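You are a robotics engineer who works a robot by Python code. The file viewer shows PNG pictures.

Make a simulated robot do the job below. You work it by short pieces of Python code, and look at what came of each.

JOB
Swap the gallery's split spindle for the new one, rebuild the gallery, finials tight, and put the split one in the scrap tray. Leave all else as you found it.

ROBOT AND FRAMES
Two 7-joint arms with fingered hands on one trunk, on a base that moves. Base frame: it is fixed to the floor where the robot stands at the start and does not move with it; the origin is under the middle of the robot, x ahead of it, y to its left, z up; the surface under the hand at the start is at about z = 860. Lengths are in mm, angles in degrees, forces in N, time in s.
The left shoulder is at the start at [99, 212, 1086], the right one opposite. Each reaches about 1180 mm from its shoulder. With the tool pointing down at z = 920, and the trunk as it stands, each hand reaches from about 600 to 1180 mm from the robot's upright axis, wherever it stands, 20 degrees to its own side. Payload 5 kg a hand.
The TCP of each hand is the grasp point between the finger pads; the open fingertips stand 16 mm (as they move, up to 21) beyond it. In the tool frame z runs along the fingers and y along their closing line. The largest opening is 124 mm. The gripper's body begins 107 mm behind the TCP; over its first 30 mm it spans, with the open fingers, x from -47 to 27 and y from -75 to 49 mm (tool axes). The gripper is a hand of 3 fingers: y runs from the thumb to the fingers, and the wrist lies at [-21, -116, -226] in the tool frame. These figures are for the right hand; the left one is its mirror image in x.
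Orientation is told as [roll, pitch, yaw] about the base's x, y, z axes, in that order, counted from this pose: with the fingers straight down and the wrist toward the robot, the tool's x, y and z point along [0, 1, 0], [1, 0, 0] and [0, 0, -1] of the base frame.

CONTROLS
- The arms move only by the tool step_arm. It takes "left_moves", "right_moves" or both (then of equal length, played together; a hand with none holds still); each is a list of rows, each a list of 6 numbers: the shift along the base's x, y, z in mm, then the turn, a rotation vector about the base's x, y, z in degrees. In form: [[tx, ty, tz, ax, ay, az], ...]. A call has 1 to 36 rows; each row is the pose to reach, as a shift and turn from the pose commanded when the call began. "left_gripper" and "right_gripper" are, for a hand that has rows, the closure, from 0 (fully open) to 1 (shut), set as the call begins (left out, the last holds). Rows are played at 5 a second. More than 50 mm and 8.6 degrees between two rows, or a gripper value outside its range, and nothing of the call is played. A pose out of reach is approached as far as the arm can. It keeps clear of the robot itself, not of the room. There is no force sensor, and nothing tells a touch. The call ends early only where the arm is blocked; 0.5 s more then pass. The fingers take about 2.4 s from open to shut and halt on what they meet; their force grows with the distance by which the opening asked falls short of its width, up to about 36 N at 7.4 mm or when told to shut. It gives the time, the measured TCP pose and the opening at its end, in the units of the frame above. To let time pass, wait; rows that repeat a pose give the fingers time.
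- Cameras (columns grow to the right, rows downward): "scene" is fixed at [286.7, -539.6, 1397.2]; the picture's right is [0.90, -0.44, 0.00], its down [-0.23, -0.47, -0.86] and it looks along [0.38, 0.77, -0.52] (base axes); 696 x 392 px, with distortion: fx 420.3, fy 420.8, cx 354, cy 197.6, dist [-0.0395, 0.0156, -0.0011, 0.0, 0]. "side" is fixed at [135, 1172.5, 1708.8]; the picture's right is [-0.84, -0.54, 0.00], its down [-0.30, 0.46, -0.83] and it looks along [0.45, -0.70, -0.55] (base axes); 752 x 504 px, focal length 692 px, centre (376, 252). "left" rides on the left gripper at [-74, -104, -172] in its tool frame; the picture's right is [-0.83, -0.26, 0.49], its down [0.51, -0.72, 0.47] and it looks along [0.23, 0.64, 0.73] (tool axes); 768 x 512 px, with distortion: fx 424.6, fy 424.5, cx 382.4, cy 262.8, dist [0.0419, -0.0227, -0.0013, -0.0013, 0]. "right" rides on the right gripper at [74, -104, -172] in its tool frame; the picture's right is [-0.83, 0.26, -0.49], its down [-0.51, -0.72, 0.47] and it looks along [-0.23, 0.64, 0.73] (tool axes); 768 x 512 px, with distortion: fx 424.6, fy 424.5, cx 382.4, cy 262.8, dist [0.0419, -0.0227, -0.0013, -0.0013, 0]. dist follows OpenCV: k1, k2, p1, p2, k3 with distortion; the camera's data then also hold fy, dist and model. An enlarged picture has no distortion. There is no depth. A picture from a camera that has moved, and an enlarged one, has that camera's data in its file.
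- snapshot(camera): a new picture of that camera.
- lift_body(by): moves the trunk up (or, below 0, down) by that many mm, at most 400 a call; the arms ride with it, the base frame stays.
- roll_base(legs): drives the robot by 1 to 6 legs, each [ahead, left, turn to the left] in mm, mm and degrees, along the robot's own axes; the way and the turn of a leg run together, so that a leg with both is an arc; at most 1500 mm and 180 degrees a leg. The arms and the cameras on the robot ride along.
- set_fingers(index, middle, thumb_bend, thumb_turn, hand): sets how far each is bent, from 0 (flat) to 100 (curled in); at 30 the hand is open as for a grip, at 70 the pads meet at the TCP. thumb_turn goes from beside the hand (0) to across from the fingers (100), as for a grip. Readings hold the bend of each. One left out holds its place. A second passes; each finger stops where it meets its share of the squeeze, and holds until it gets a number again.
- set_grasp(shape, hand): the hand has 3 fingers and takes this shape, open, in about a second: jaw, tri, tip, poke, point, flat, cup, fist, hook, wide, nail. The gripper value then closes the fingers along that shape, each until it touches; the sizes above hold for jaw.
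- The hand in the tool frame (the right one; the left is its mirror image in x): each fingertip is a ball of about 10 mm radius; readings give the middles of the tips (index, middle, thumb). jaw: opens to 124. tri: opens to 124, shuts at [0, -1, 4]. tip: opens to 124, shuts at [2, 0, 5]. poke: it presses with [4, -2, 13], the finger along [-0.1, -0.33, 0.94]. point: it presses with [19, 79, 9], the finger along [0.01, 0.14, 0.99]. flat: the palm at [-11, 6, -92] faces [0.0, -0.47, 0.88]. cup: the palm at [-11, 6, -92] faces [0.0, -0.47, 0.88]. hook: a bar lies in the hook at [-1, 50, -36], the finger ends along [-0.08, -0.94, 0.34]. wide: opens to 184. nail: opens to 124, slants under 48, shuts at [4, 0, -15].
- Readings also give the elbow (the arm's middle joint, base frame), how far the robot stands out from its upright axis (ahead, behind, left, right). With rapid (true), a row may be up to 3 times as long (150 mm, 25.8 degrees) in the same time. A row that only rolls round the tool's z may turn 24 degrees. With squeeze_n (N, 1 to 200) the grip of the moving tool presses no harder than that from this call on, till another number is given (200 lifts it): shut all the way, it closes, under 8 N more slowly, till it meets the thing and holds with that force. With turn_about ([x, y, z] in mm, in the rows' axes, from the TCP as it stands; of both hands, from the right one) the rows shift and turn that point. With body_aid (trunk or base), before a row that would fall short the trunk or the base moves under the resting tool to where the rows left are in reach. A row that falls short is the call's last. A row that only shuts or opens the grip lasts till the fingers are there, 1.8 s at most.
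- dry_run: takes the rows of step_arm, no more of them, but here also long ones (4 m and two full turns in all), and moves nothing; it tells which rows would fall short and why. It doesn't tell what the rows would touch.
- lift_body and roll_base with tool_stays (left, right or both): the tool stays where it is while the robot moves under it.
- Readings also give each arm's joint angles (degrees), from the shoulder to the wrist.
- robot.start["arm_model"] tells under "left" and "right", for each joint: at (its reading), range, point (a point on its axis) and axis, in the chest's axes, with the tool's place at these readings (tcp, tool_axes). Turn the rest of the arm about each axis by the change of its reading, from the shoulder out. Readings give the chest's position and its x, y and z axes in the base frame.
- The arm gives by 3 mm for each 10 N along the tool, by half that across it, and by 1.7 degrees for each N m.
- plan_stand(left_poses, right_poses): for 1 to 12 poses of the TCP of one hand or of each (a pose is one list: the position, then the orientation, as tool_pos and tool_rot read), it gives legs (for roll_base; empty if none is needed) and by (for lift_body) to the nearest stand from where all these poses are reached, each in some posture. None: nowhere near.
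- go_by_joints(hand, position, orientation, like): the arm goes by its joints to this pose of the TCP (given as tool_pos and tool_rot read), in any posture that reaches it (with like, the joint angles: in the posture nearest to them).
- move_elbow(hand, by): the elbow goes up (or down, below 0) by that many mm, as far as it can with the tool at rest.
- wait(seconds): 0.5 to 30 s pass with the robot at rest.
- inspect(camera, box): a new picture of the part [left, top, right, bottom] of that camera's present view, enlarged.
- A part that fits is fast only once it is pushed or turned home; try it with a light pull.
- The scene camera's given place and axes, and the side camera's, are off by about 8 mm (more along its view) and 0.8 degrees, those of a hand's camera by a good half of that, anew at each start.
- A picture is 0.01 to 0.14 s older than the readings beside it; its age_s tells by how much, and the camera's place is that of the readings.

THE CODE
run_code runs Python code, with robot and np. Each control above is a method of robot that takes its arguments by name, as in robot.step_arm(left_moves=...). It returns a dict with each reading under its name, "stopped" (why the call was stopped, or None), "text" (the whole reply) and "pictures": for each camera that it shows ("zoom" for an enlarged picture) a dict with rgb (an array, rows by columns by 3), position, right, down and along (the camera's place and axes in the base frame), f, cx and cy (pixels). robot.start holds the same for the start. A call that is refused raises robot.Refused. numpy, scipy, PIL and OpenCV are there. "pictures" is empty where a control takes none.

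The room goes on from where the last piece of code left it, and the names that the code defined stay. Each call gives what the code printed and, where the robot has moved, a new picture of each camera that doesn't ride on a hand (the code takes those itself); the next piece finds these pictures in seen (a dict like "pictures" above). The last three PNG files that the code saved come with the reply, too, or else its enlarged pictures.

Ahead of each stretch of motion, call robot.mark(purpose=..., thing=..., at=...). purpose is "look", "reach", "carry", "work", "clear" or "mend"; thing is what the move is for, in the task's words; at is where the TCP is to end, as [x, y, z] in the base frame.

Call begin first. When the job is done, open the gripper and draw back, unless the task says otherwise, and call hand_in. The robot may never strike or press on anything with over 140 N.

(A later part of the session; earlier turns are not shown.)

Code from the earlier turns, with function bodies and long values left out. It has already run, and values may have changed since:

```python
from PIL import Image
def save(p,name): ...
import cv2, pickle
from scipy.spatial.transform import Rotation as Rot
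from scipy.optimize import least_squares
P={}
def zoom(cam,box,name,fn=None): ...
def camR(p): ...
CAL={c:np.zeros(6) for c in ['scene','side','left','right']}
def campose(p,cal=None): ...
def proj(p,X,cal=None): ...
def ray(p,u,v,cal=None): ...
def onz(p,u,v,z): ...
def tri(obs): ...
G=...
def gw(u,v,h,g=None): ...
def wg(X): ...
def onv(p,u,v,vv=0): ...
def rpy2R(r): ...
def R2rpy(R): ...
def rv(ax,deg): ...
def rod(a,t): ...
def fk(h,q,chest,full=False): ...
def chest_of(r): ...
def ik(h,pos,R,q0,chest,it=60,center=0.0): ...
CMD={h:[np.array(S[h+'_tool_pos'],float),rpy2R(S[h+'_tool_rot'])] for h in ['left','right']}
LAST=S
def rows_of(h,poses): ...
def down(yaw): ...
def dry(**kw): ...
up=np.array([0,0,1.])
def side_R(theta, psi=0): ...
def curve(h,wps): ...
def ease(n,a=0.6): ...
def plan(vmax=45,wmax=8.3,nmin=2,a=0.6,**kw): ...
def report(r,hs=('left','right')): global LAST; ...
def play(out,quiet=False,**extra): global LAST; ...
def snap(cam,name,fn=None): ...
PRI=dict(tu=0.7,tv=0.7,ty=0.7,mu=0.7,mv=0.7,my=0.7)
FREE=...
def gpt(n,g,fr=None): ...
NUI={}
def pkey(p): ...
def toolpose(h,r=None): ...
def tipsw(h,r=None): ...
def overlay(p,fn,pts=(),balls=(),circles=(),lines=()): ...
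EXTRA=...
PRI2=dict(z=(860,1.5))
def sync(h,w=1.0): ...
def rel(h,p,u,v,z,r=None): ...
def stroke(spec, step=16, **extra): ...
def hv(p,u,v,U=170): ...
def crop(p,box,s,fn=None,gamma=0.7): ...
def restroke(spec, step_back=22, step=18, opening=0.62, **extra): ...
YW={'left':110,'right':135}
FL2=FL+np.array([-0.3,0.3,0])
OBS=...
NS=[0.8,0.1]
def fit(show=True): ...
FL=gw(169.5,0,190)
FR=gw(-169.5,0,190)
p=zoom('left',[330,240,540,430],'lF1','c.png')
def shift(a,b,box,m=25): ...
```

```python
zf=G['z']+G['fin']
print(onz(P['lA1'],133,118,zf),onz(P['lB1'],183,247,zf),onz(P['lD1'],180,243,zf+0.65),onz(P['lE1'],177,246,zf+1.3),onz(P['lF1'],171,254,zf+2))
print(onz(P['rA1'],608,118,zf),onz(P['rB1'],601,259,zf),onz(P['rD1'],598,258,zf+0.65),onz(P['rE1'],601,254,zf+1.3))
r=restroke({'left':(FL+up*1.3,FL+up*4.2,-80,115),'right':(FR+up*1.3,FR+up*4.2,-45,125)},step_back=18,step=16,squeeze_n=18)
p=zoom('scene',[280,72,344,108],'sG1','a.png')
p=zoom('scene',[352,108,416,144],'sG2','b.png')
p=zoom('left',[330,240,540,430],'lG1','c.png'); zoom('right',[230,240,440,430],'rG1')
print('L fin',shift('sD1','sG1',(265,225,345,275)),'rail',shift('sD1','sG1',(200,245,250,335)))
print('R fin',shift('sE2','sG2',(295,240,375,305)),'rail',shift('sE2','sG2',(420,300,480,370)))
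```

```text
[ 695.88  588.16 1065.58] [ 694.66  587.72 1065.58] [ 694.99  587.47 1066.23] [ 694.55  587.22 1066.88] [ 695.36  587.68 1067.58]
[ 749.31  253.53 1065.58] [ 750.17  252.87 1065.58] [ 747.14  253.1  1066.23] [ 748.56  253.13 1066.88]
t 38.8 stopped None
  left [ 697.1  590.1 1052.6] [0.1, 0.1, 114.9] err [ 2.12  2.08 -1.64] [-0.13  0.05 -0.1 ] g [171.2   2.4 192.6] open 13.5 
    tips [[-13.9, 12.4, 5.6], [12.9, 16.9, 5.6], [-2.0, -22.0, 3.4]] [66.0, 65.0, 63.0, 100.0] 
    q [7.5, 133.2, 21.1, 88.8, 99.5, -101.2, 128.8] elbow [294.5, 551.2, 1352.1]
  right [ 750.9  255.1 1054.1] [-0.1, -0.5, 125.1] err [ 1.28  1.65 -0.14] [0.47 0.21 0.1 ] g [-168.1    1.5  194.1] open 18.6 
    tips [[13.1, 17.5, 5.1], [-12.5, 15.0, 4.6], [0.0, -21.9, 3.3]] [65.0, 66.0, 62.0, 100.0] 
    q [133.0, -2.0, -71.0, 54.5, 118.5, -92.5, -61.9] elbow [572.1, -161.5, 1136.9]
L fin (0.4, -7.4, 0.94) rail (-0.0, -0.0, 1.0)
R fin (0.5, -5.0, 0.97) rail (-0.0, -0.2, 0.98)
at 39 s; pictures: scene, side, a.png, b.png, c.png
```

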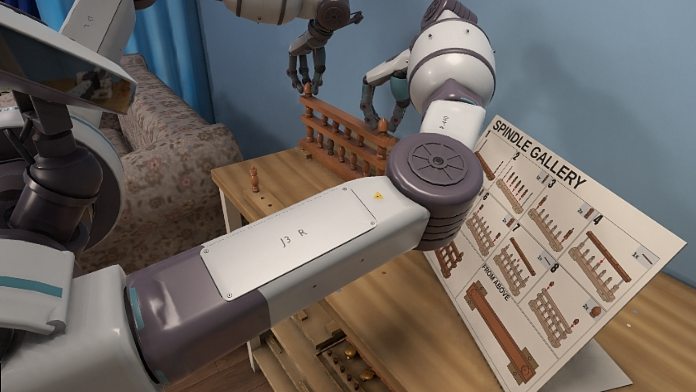

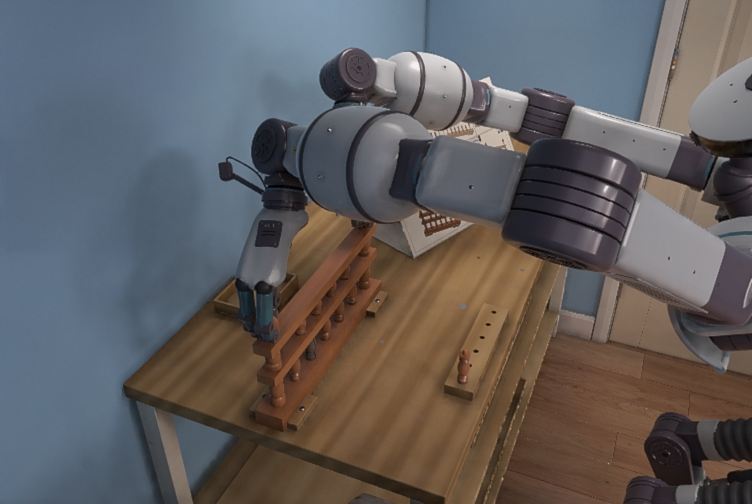

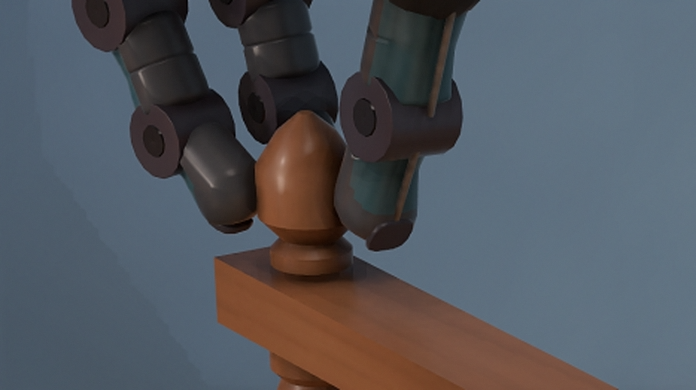

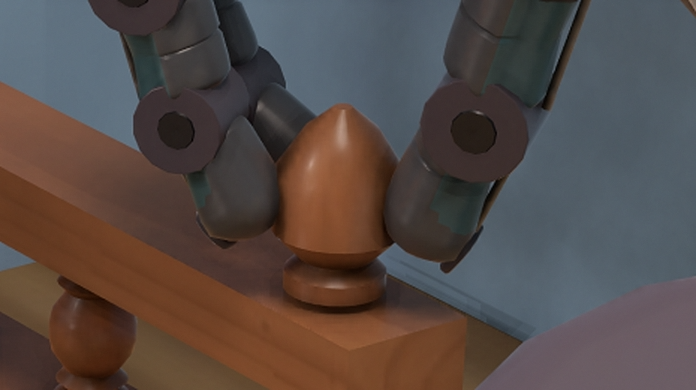

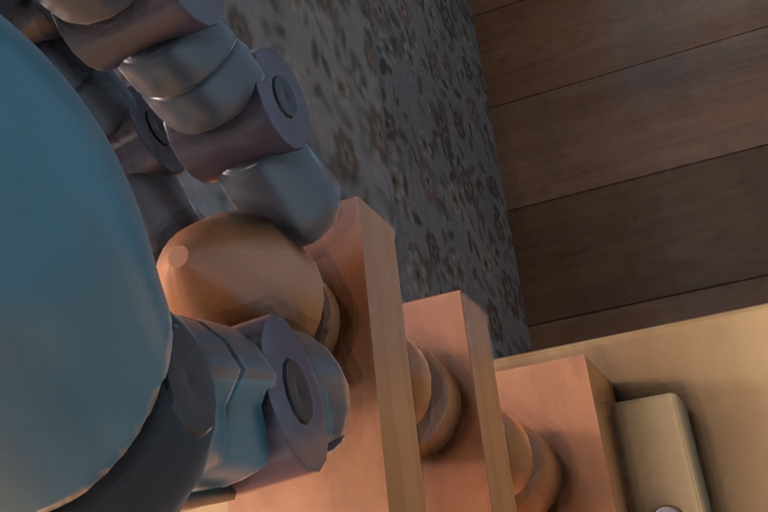

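```python
FL=np.array([695.0,587.7,1050]); FR=np.array([749.4,253.2,1050])
CMD['left'][0]+=np.array([0.7,0.5,0])
r=restroke({'left':(FL+up*2,FL+up*5.2,-80,115),'right':(FR+up*2,FR+up*5.2,-45,125)},step_back=18,step=16)
p=zoom('scene',[280,72,344,108],'sH1','a.png')
p=zoom('scene',[352,108,416,144],'sH2','b.png')
p=zoom('left',[330,240,540,430],'lH1'); zoom('right',[230,240,440,430],'rH1')
print('L fin',shift('sD1','sH1',(265,225,345,275),40),'rail',shift('sD1','sH1',(200,245,250,335)))
print('R fin',shift('sE2','sH2',(295,240,375,305),40),'rail',shift('sE2','sH2',(420,300,480,370)))
```

```text
t 48.4 stopped None
  left [ 697.6  590.4 1054.2] [-0.2, 0.2, 114.9] err [ 2.6  2.7 -1. ] [-0.1  -0.27 -0.1 ] g [171.4   3.  194.2] open 18.1 
    tips [[-12.9, 13.7, 5.2], [13.0, 16.6, 4.8], [-0.3, -22.2, 3.5]] [67.0, 65.0, 62.0, 100.0] 
    q [7.5, 134.3, 19.0, 89.3, 100.5, -99.2, 129.3] elbow [294.8, 547.1, 1362.9]
  right [ 750.7  254.3 1053.7] [-0.5, -0.6, 125.1] err [ 1.3  1.1 -1.5] [ 0.78 -0.06  0.1 ] g [-168.8    1.2  193.7] open 19.2 
    tips [[11.2, 18.1, 5.3], [-13.0, 15.8, 3.9], [-1.2, -20.6, 3.3]] [65.0, 67.0, 63.0, 100.0] 
    q [131.7, -1.8, -70.3, 55.2, 117.5, -92.3, -62.0] elbow [572.6, -162.3, 1143.0]
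L fin (0.2, -10.0, 0.94) rail (0.0, -0.0, 1.0)
R fin (0.7, -7.7, 0.97) rail (-1.4, -0.8, 0.95)
at 48 s; pictures: scene, side, a.png, b.png
```

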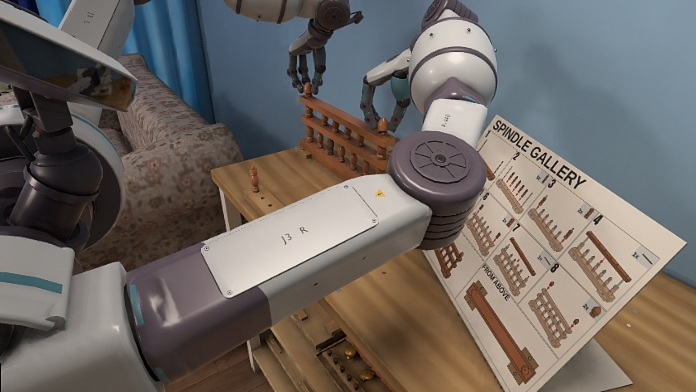

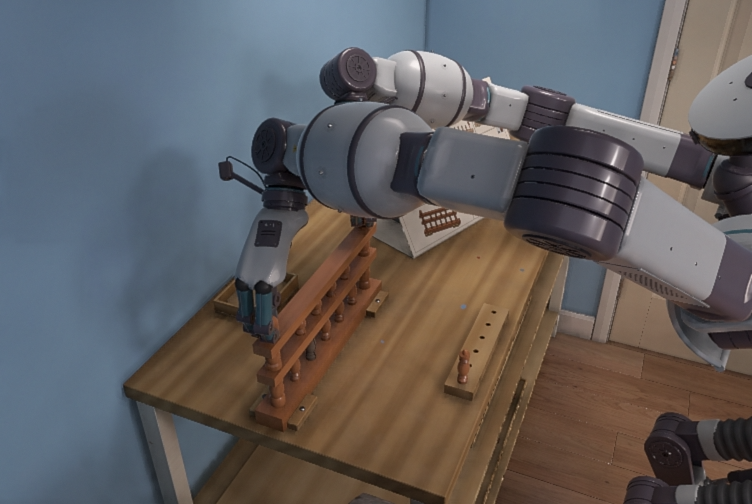

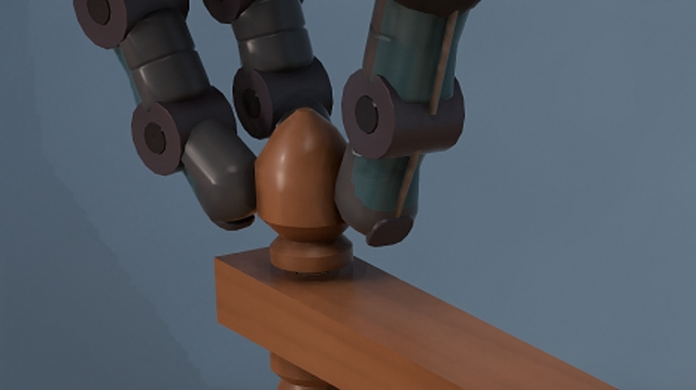

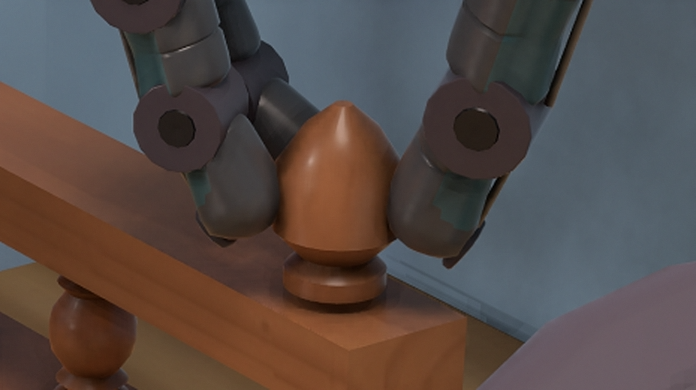

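```python
CMD['left'][0]-=np.array([2.0,1.2,0]); CMD['right'][0]-=np.array([0.6,0.4,0])
dry(right=[(FR,down(y)) for y in list(range(110,-61,-17))+list(range(-45,146,19))])
def restroke(spec,step_back=18,step=16,opening=0.62,**extra):
    back={h:(CMD[h][0].copy(),s[0],YW[h],s[2]) for h,s in spec.items()}
    o=stroke(back,step_back); o={h:[(CMD[h][0].copy(),CMD[h][1].copy())]+ps for h,ps in o.items()}
    r=play(o,quiet=True,**{h+'_gripper':opening for h in spec})
    print('at regrip',{h:(toolpose(h)[0]-CMD[h][0]).round(1) for h in spec})
    if r['stopped']: return r
    o=stroke(spec,step); o={h:[(CMD[h][0].copy(),CMD[h][1].copy())]+ps for h,ps in o.items()}
    r=play(o,**{h+'_gripper':1.0 for h in spec},**extra)
    for h,s in spec.items(): YW[h]=s[3]
    return r
def look(tag):
    zoom('scene',[280,72,344,108],'s'+tag+'1','a.png'); zoom('scene',[352,108,416,144],'s'+tag+'2','b.png')
    zoom('left',[330,240,540,430],'l'+tag+'1'); zoom('right',[230,240,440,430],'r'+tag+'1')
    print('L fin',shift('sD1','s'+tag+'1',(265,225,345,275),45),'rail',shift('sD1','s'+tag+'1',(200,245,250,335)))
    print('R fin',shift('sE2','s'+tag+'2',(295,240,375,305),45),'rail',shift('sE2','s'+tag+'2',(420,300,480,370)))
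r=restroke({'left':(FL+up*2.7,FL+up*6,-85,115),'right':(FR+up*2.7,FR+up*6,-55,125)})
look('I')
```

```text
right hand would fall short: row 11, 12 (row 11: joint 6 at its end (1 is at the shoulder); short by 0.0 mm and 133.0 degrees; another posture of the arm reaches the last pose; with body_aid the robot looks for a place from which the rows are in reach)
right fingertips at the last pose, as now bent (base frame): [[728.0, 254.0, 1046.0], [744.0, 273.0, 1047.0], [767.0, 242.0, 1048.0]]
at regrip {'left': array([1.7, 0.6, 0.3]), 'right': array([-0.8,  0.1,  1.5])}
t 57.6 stopped None
  left [ 695.6  589.4 1054.3] [0.1, 0.3, 114.8] err [ 0.6  1.7 -1.7] [-0.31 -0.04 -0.2 ] g [170.8   0.8 194.3] open 15.7 
    tips [[-13.3, 15.6, 4.4], [12.5, 15.4, 4.8], [-0.9, -21.8, 3.2]] [66.0, 66.0, 62.0, 100.0] 
    q [8.1, 135.7, 17.0, 89.1, 102.2, -97.9, 128.6] elbow [294.3, 537.6, 1375.0]
  right [ 750.6  254.4 1056.1] [-0.1, -0.7, 125.1] err [1.2 1.2 0.1] [0.63 0.32 0.1 ] g [-168.7    1.1  196.1] open 17.4 
    tips [[11.6, 18.3, 5.1], [-13.0, 15.7, 3.9], [0.6, -21.8, 2.5]] [64.0, 67.0, 63.0, 100.0] 
    q [131.8, -2.1, -70.3, 54.4, 117.7, -92.7, -62.0] elbow [573.8, -162.3, 1139.4]
L fin (0.2, -12.5, 0.94) rail (0.0, -0.0, 0.99)
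R fin (0.1, -10.6, 0.97) rail (-11.7, -6.2, 0.86)
at 58 s; pictures: scene, side, a.png, b.png
```

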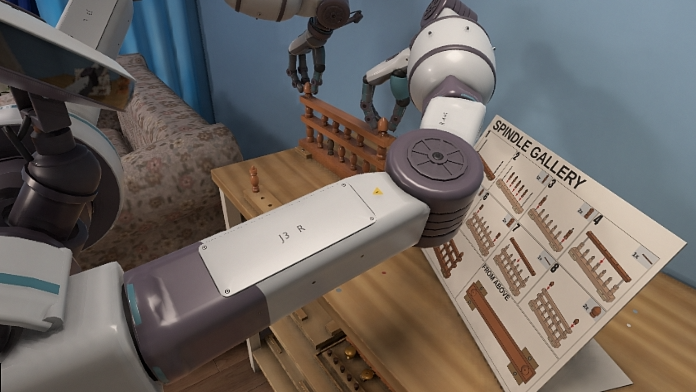

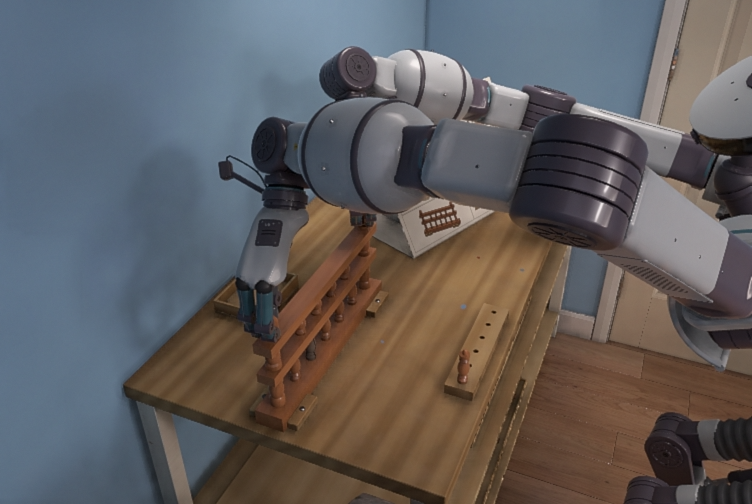

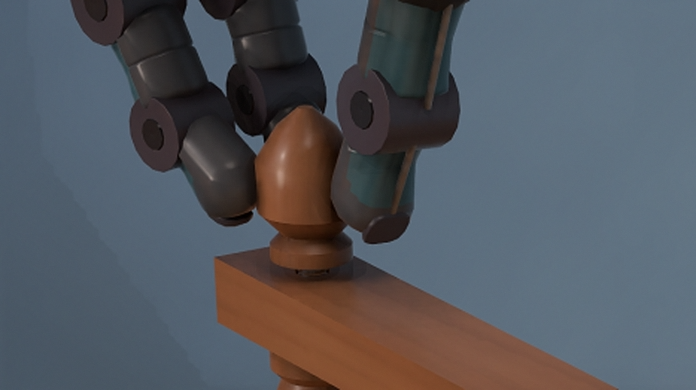

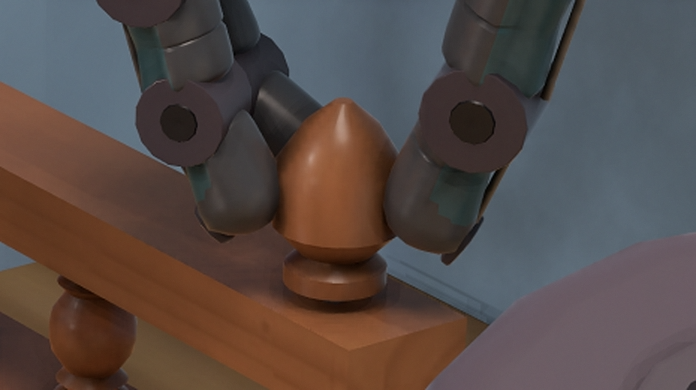

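```python
def rows_of(h,poses):
    p0,R0_=CMD[h]; out=[]; prev=np.zeros(3)
    for p,R in poses:
        w=np.degrees(Rot.from_matrix(R@R0_.T).as_rotvec()); n=np.linalg.norm(w)
        if n>1e-6:
            w2=w*(n-360)/n
            if np.linalg.norm(w2-prev)<np.linalg.norm(w-prev): w=w2
        prev=w; out.append(list(map(float,np.r_[np.array(p)-p0,w])))
    return out
dry(right=[(FR,down(y)) for y in list(range(110,-61,-17))+list(range(-45,146,19))])
r=restroke({'left':(FL+up*3.4,FL+up*7,-85,115),'right':(FR+up*3.0,FR+up*6.6,-55,125)})
look('J')
```

```text
every row is in reach
right fingertips at the last pose, as now bent (base frame): [[728.0, 254.0, 1046.0], [744.0, 273.0, 1047.0], [767.0, 241.0, 1048.0]]
at regrip {'left': array([0.9, 0. , 0.5]), 'right': array([-0.4,  0.1,  0.6])}
t 67.0 stopped None
  left [ 695.7  589.8 1055.2] [0.3, 0.2, 114.9] err [ 0.7  2.1 -1.8] [-0.31  0.19 -0.1 ] g [171.1   1.  195.2] open 17.1 
    tips [[-12.2, 16.6, 4.9], [13.1, 16.8, 4.9], [-0.3, -21.7, 2.4]] [66.0, 65.0, 63.0, 100.0] 
    q [9.2, 137.1, 15.3, 88.8, 103.7, -96.9, 127.9] elbow [293.8, 530.2, 1378.8]
  right [ 751.5  254.8 1054.8] [-0.6, -0.7, 125.3] err [ 2.1  1.6 -1.8] [ 0.92 -0.09  0.3 ] g [-168.5    2.1  194.8] open 15.0 
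    tips [[12.1, 16.7, 4.7], [-13.1, 15.5, 5.1], [1.1, -22.1, 4.3]] [65.0, 67.0, 63.0, 100.0] 
    q [132.3, -1.9, -69.9, 55.0, 117.5, -92.6, -61.8] elbow [574.4, -161.3, 1137.1]
L fin (-0.2, -15.0, 0.94) rail (0.0, -0.1, 0.99)
R fin (1.1, -13.3, 0.98) rail (-0.0, -0.2, 0.97)
at 67 s; pictures: scene, side, a.png, b.png
```

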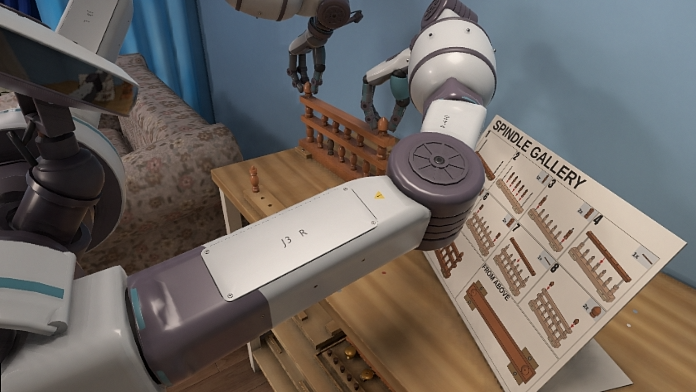

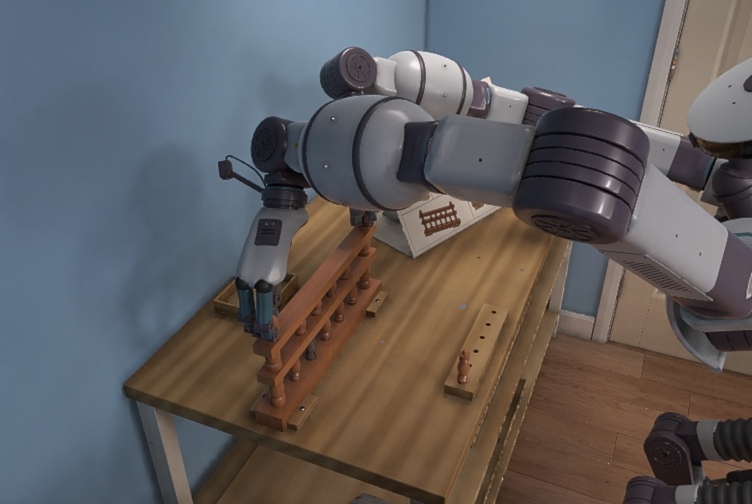

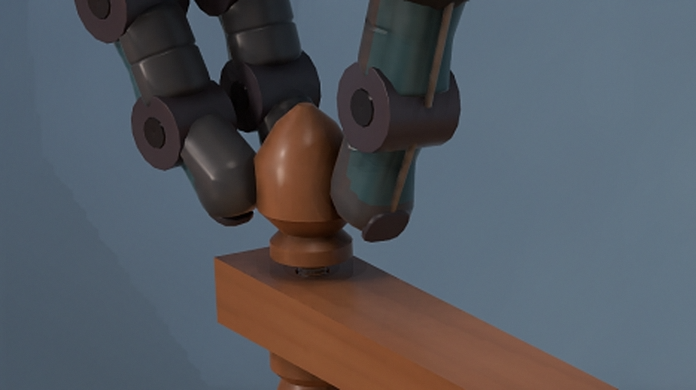

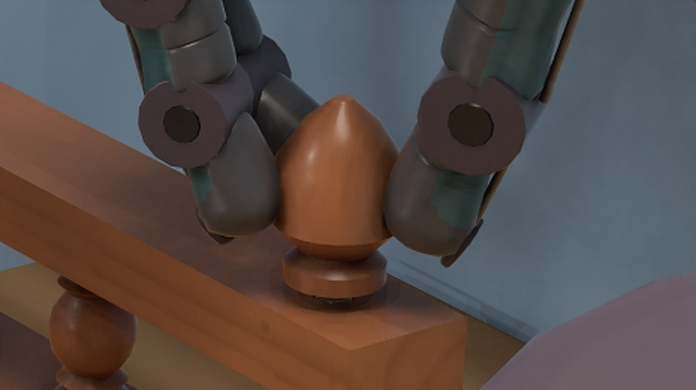

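```python
TURN={'left':1370,'right':1220}; RISE={'left':-15.0,'right':-13.3}; K=0
def measure(tag):
    zoom('scene',[280,72,344,108],'s'+tag+'1','a.png'); zoom('scene',[352,108,416,144],'s'+tag+'2','b.png')
    zoom('left',[330,240,540,430],'l'+tag+'1'); zoom('right',[230,240,440,430],'r'+tag+'1')
    return {'left':shift('sG1','s'+tag+'1',(270,215,340,268),45),'right':shift('sG2','s'+tag+'2',(295,235,375,298),45)}
for it in range(3):
    hl=TURN['left']/360*1.25-0.7; hr=TURN['right']/360*1.25-0.7
    r=restroke({'left':(FL+up*hl,FL+up*(hl+3.6),-85,115),'right':(FR+up*hr,FR+up*(hr+3.6),-55,125)})
    TURN['left']+=200; TURN['right']+=180; K+=1
    m=measure('K%d'%K); new={'left':m['left'][1]-7.4,'right':m['right'][1]-5.0}
    d={h:RISE[h]-new[h] for h in new}; RISE=new; print(TURN,m,d)
    if r['stopped'] or any(not(1.5<x<3.8) for x in d.values()): break
```

```text
at regrip {'left': array([ 0.8,  1.2, -1.7]), 'right': array([0.9, 1.5, 2.6])}
t 77.2 stopped None
  left [ 695.6  588.9 1057.8] [0.4, 0.3, 114.9] err [0.6  1.2  0.14] [-0.44  0.24 -0.1 ] g [170.3   0.8 197.8] open 17.1 
    tips [[-11.8, 18.6, 5.8], [13.4, 16.4, 4.0], [-0.8, -20.9, 3.1]] [64.0, 66.0, 63.0, 100.0] 
    q [8.5, 136.4, 16.4, 88.5, 103.2, -97.8, 127.9] elbow [297.5, 535.4, 1377.4]
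  right [ 750.8  253.4 1055.5] [-0.2, -0.6, 125.3] err [ 1.4   0.2  -1.64] [0.61 0.18 0.3 ] g [-169.7    1.2  195.5] open 18.5 
    tips [[12.7, 15.7, 4.6], [-13.6, 17.2, 5.4], [1.1, -21.8, 4.0]] [66.0, 65.0, 62.0, 100.0] 
    q [132.0, -2.3, -69.9, 54.2, 117.4, -93.1, -62.1] elbow [575.5, -156.5, 1139.4]
{'left': 1570, 'right': 1400} {'left': (-0.8, -26.3, 0.9), 'right': (0.7, -10.9, 0.97)} {'left': 18.700000000000003, 'right': 2.5999999999999996}
at 77 s; pictures: scene, side, a.png, b.png
```

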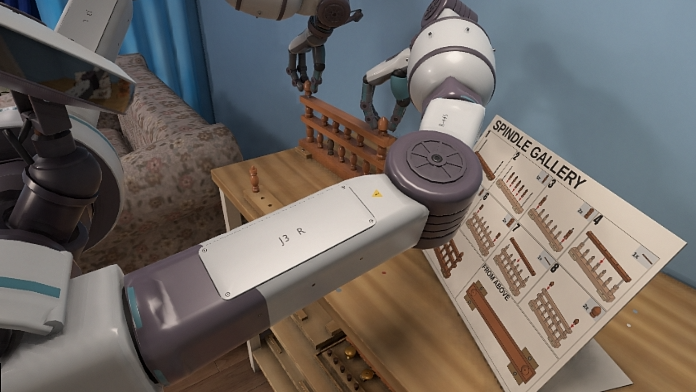

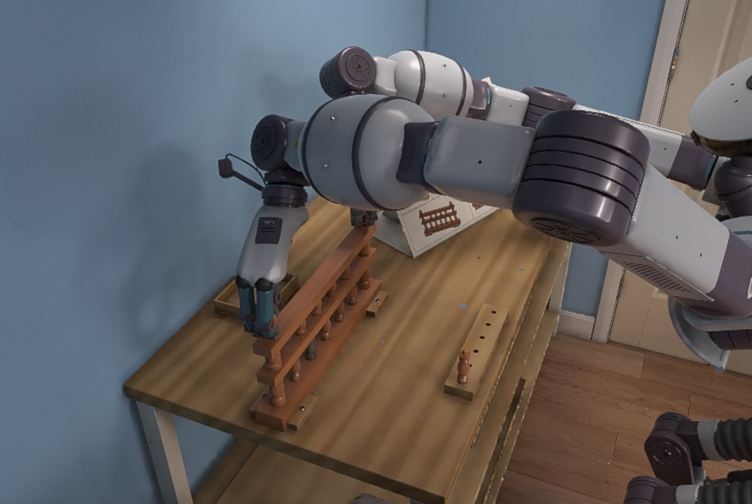

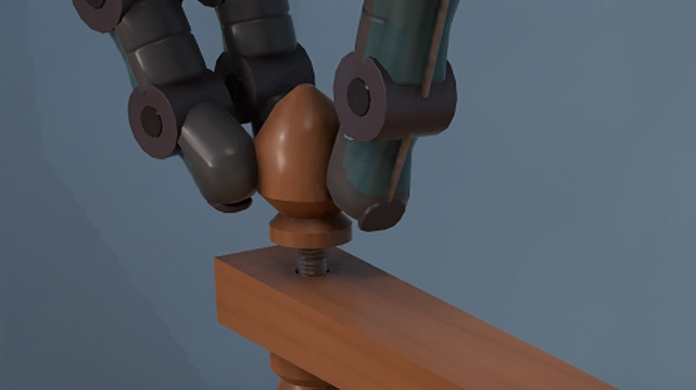

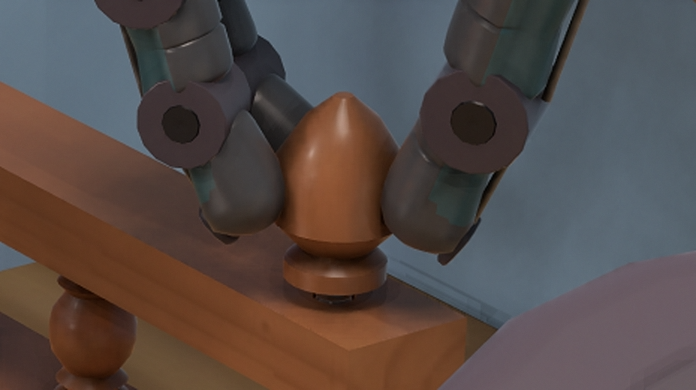

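```python
robot.mark(purpose='work',thing='unscrew the right finial',at=[float(x) for x in FR+up*8])
r=restroke({'right':(FR+up*4.0,FR+up*8,35,122)})
m=measure('L'); print(m)
```

```text
at regrip {'right': array([1.2, 0.3, 0. ])}
t 83.6 stopped None
  right [ 751.2  254.9 1058.4] [-0.2, -0.1, 121.9] err [1.8 1.7 0.4] [ 0.19 -0.12 -0.1 ] g [-168.3    1.8  198.4] open 18.0 
    tips [[11.7, 16.8, 4.6], [-12.1, 16.1, 4.3], [0.6, -22.9, 2.3]] [65.0, 66.0, 63.0, 100.0] 
    q [132.8, -1.2, -71.5, 56.0, 117.9, -90.4, -58.8] elbow [578.1, -167.3, 1144.6]
{'left': (-1.9, -25.2, 0.89), 'right': (-2.6, -22.3, 0.98)}
at 84 s; pictures: scene, side, a.png, b.png
```

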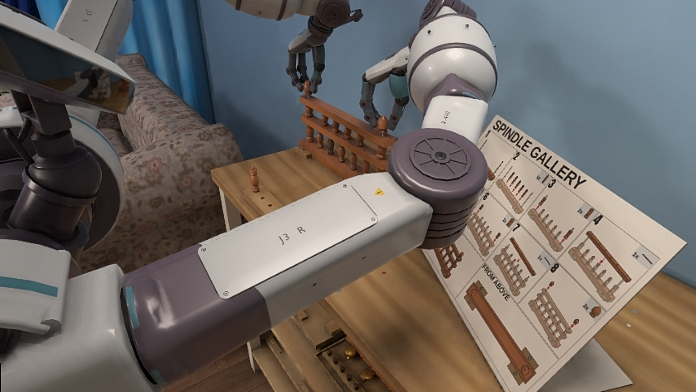

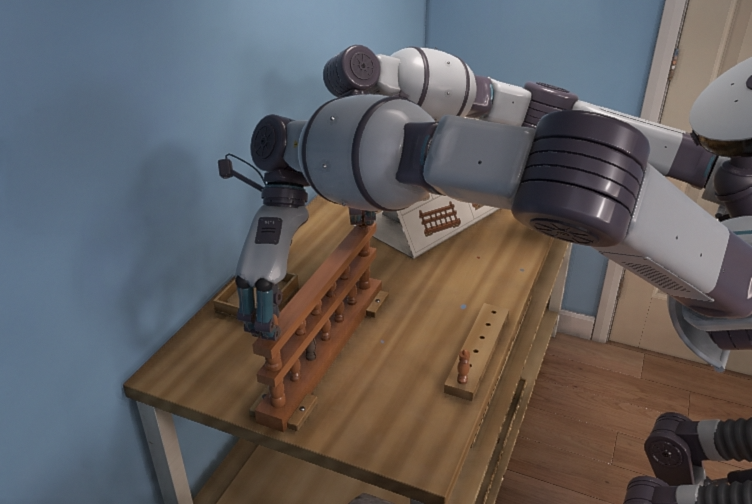

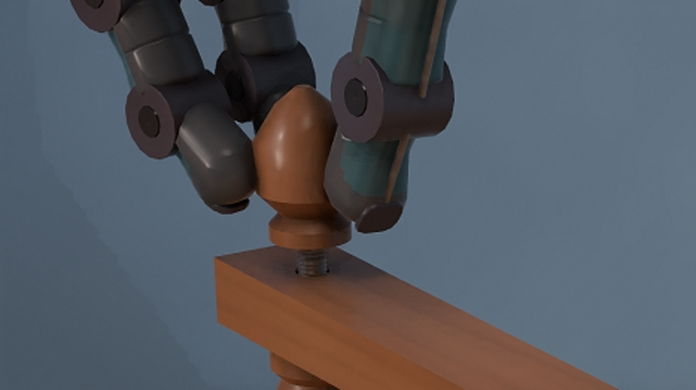

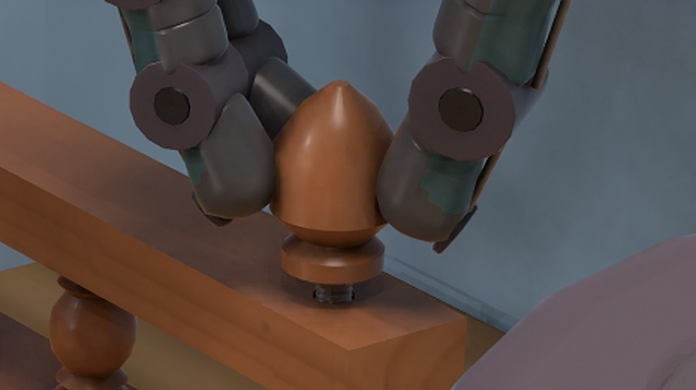

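```python
YAW=G['yaw']
PKL=gw(140,110,22.5); PKR=gw(-170,-110,25)
def arm_track(h,poses,q=None):
    q=q if q is not None else LAST[h+'_joint angles']; ch=chest_of(LAST); out=[]
    for p,R in poses:
        q,e=ik(h,p,R,q,ch); pts=fk(h,q,ch,True)[2]; out.append((q,e,pts))
    return out
cl=CMD['left'][0].copy(); cr=CMD['right'][0].copy()
o1=plan(vmax=12,left=[(cl+up*24,CMD['left'][1])],right=[(cr+up*26,CMD['right'][1])])
keep={h:[CMD[h][0].copy(),CMD[h][1].copy()] for h in CMD}
for h in o1: CMD[h]=[o1[h][-1][0],o1[h][-1][1]]
o2=plan(a=0.3,left=[(gw(160,45,230),down(40)),(gw(145,100,200),down(-35)),(gw(140,110,120),down(-75)),(PKL+up*25,down(-80))],
 right=[(gw(-172,-55,228),down(85)),(gw(-170,-105,170),down(45)),(gw(-170,-110,100),down(20)),(PKR+up*25,down(10))])
CMD.update(keep)
out={h:o1[h]+o2[h] for h in o1}; print(len(o1['left']),len(out['left']))
for h in out:
    for i,(q,e,pts) in enumerate(arm_track(h,out[h])):
        if i%4==0 or i==len(out[h])-1: print(h,i,wg(out[h][i][0]).round(0),q.round(0),round(e,1),wg(pts[3]).round(0),wg(pts[5]).round(0))
dry(**{h:out[h][:36] for h in out})
```

```text
3 32
left 0 [169.  -0. 204.] [  9. 136.  16.  89. 103. -98. 128.] 0.0 [ 179. -404.  519.] [ 52.  11. 430.]
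left 4 [168.   6. 225.] [ 12. 135.  17.  90.  99. -95. 119.] 0.0 [ 189. -420.  522.] [ 51.  -5. 450.]
left 8 [165.  20. 229.] [ 16. 130.  18.  95.  90. -86. 100.] 0.0 [ 224. -449.  506.] [ 64. -39. 454.]
left 12 [161.  39. 230.] [ 20. 122.  20.  97.  86. -73.  73.] 0.0 [ 267. -474.  466.] [102. -63. 456.]
left 16 [156.  62. 227.] [ 17. 116.  25.  92.  94. -61.  35.] 0.0 [ 296. -476.  417.] [160. -55. 452.]
left 20 [149.  89. 213.] [  4. 114.  37.  81. 116. -59. -11.] 0.0 [ 293. -441.  387.] [215.  -8. 439.]
left 24 [143. 104. 189.] [-11. 118.  47.  66. 136. -70. -52.] 0.0 [ 267. -386.  369.] [250.  54. 415.]
left 28 [140. 110. 131.] [-24. 123.  53.  54. 146. -84. -82.] 0.0 [ 231. -329.  342.] [258. 113. 356.]
left 31 [140. 110.  48.] [-32. 124.  54.  52. 148. -85. -93.] 0.0 [ 224. -310.  308.] [256. 130. 273.]
right 0 [-170.   -0.  205.] [133.  -1. -71.  56. 118. -91. -58.] 0.0 [-557. -241.  289.] [-268.   64.  431.]
right 4 [-170.   -9.  226.] [135.   1. -71.  60. 118. -88. -51.] 0.0 [-575. -244.  299.] [-275.   45.  451.]
right 8 [-172.  -30.  228.] [135.   6. -73.  72. 114. -78. -33.] 0.0 [-621. -252.  304.] [-286.   -3.  453.]
right 12 [-172.  -54.  228.] [138.  11. -77.  84. 107. -70. -11.] 0.0 [-660. -266.  324.] [-290.  -59.  453.]
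right 16 [-171.  -80.  214.] [142.  15. -83.  95.  97. -64.  15.] 0.0 [-685. -283.  354.] [-281. -122.  439.]
right 20 [-170. -102.  181.] [146.  15. -89. 103.  86. -63.  43.] 0.0 [-689. -293.  379.] [-262. -175.  406.]
right 24 [-170. -108.  143.] [148.  13. -94. 107.  77. -68.  67.] 0.0 [-671. -291.  391.] [-237. -205.  369.]
right 28 [-170. -110.   96.] [147.  10. -98. 109.  71. -74.  86.] 0.0 [-645. -281.  387.] [-211. -221.  321.]
right 31 [-170. -110.   50.] [ 146.    7. -101.  109.   68.  -78.   97.] 0.0 [-623. -270.  370.] [-193. -225.  275.]
every row is in reach
left fingertips at the last pose, as now bent (base frame): [[799.0, 559.0, 903.0], [824.0, 563.0, 904.0], [805.0, 598.0, 904.0]]
right fingertips at the last pose, as now bent (base frame): [[656.0, 250.0, 906.0], [659.0, 226.0, 907.0], [619.0, 233.0, 908.0]]
at 84 s; pictures: scene, side
```

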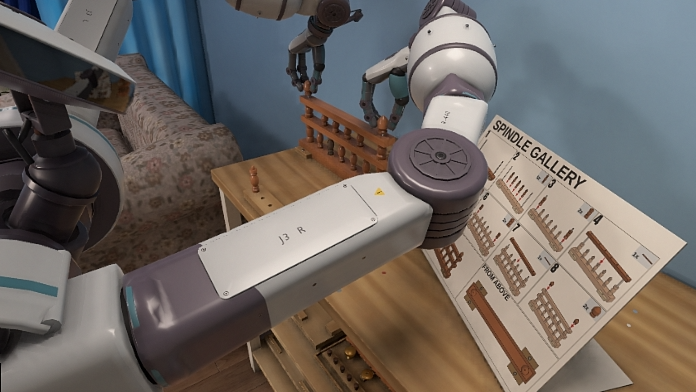

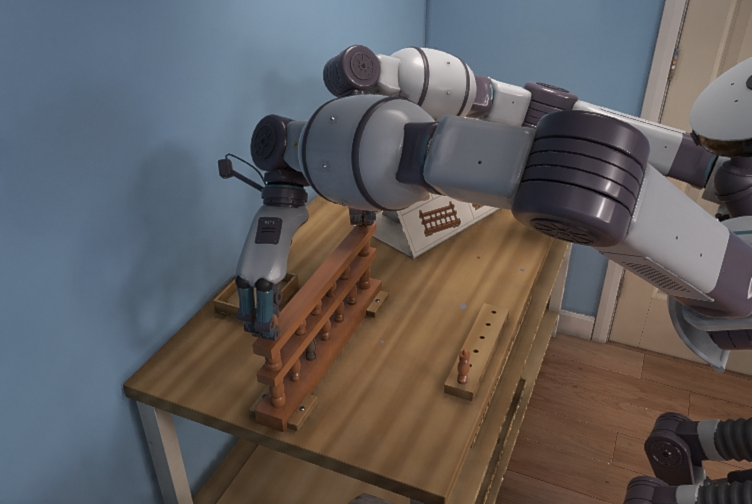

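```python
PKL=gw(160,110,22.5)
for h in o1: CMD[h]=[o1[h][-1][0],o1[h][-1][1]]
o2=plan(a=0.3,left=[(gw(166,45,230),down(40)),(gw(161,100,200),down(-35)),(gw(160,110,120),down(-75)),(PKL+up*15,down(-80))],
 right=[(gw(-172,-55,228),down(85)),(gw(-170,-105,170),down(45)),(gw(-170,-110,100),down(20)),(PKR+up*15,down(10))])
CMD.update({h:[keep[h][0].copy(),keep[h][1].copy()] for h in keep})
out={h:o1[h]+o2[h] for h in o1}
robot.mark(purpose='carry',thing='the two finials',at=[float(x) for x in PKR])
r=play(out)
p=snap('left','lM','a.png'); p=snap('right','rM','b.png')
```

```text
t 91.2 stopped None
  left [804.7 598.1 897.9] [0.5, 0.0, -80.0] err [-0.37  1.73  0.36] [ 0.09 -0.49  0.  ] g [161.8 109.9  37.9] open 16.9 
    tips [[-13.0, 17.7, 4.9], [13.0, 17.4, 5.3], [0.5, -21.2, 4.9]] [64.0, 65.0, 63.0, 100.0] 
    q [-33.2, 123.7, 54.9, 49.2, 147.3, -85.9, -95.2] elbow [378.3, 591.8, 1159.0]
  right [642.1 235.7 901.1] [0.1, -0.2, 10.0] err [0.96 0.47 1.06] [ 0.13 -0.18  0.  ] g [-169.7 -109.    41.1] open 18.4 
    tips [[12.6, 16.6, 4.8], [-12.7, 17.0, 4.8], [-0.1, -22.9, 3.0]] [65.0, 66.0, 63.0, 100.0] 
    q [147.6, 6.6, -103.5, 108.9, 68.3, -75.3, 98.1] elbow [553.3, -234.7, 1239.9]
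at 91 s; pictures: scene, side, a.png, b.png
```

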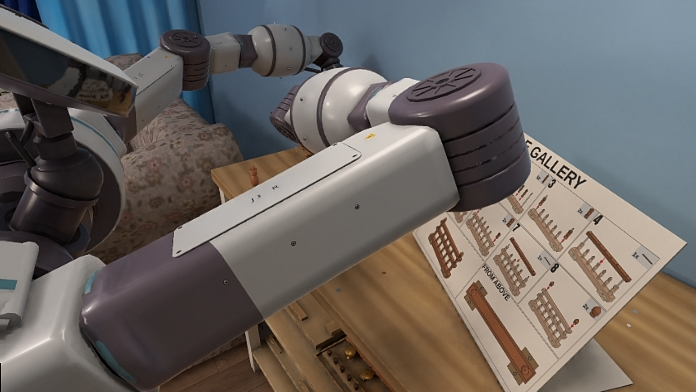

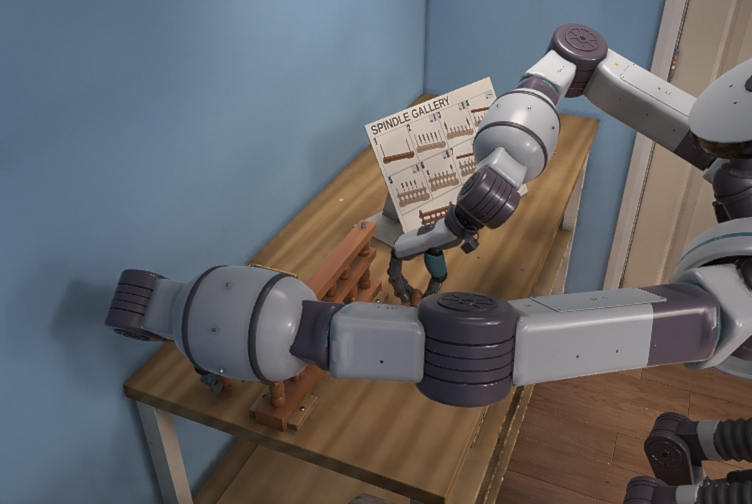

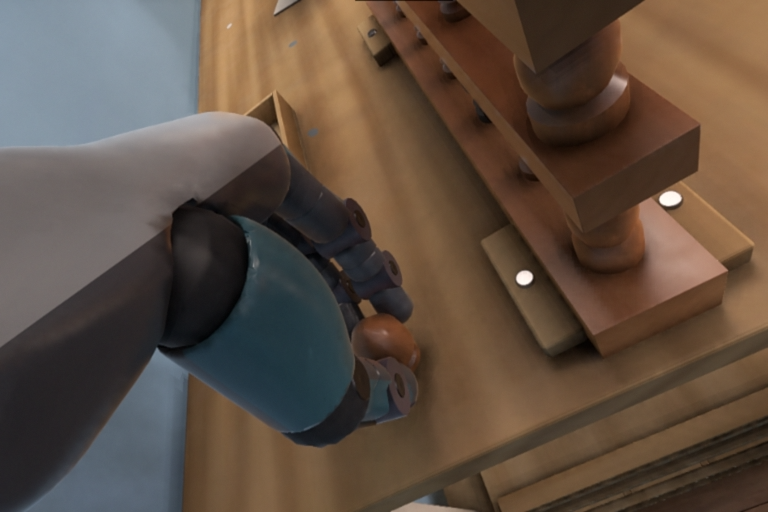

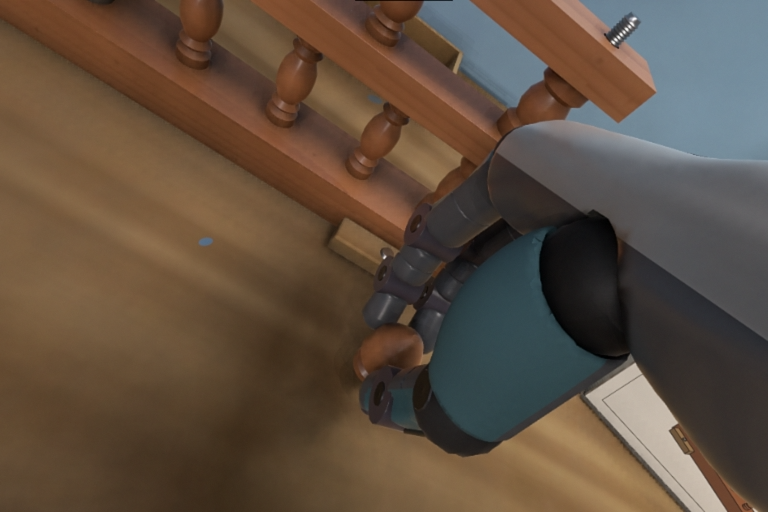

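```python
zoom('left',[480,100,768,370],'lM1','a.png'); zoom('right',[560,0,740,130],'rM1','b.png'); zoom('left',[330,240,540,430],'lM2'); zoom('right',[230,240,440,430],'rM2')
out=plan(vmax=7,left=[(PKL-up*0.8,down(-80))],right=[(PKR-up*1.3,down(10))])
r=play(out)
zoom('left',[330,240,540,430],'lN2'); zoom('right',[230,240,440,430],'rN2')
A=np.hstack([crop(P['lM2'],(100,150,420,450),1),crop(P['lN2'],(100,150,420,450),1)]); B=np.hstack([crop(P['rM2'],(380,150,700,450),1),crop(P['rN2'],(380,150,700,450),1)])
Image.fromarray(np.vstack([A,B])).save('c.png')
```

```text
t 92.4 stopped None
  left [805.4 597.9 883.6] [0.5, 0.0, -80.0] err [0.33 1.53 1.86] [ 0.09 -0.49 -0.  ] g [161.5 110.6  23.6] open 17.3 
    tips [[-13.0, 17.7, 4.9], [13.0, 17.4, 5.3], [0.5, -21.2, 4.9]] [65.0, 65.0, 63.0, 100.0] 
    q [-34.4, 123.6, 55.0, 49.4, 147.5, -84.9, -95.9] elbow [380.8, 591.7, 1150.5]
  right [641.9 235.6 885.8] [0.1, -0.3, 10.0] err [0.76 0.37 2.06] [ 0.15 -0.28  0.  ] g [-169.8 -109.2   25.8] open 19.0 
    tips [[13.1, 17.2, 4.0], [-12.7, 17.0, 4.8], [-0.1, -22.9, 3.0]] [66.0, 66.0, 63.0, 100.0] 
    q [146.4, 6.5, -104.3, 109.2, 66.6, -75.1, 99.0] elbow [554.9, -231.1, 1232.9]
at 92 s; pictures: scene, side, a.png, b.png, c.png
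```

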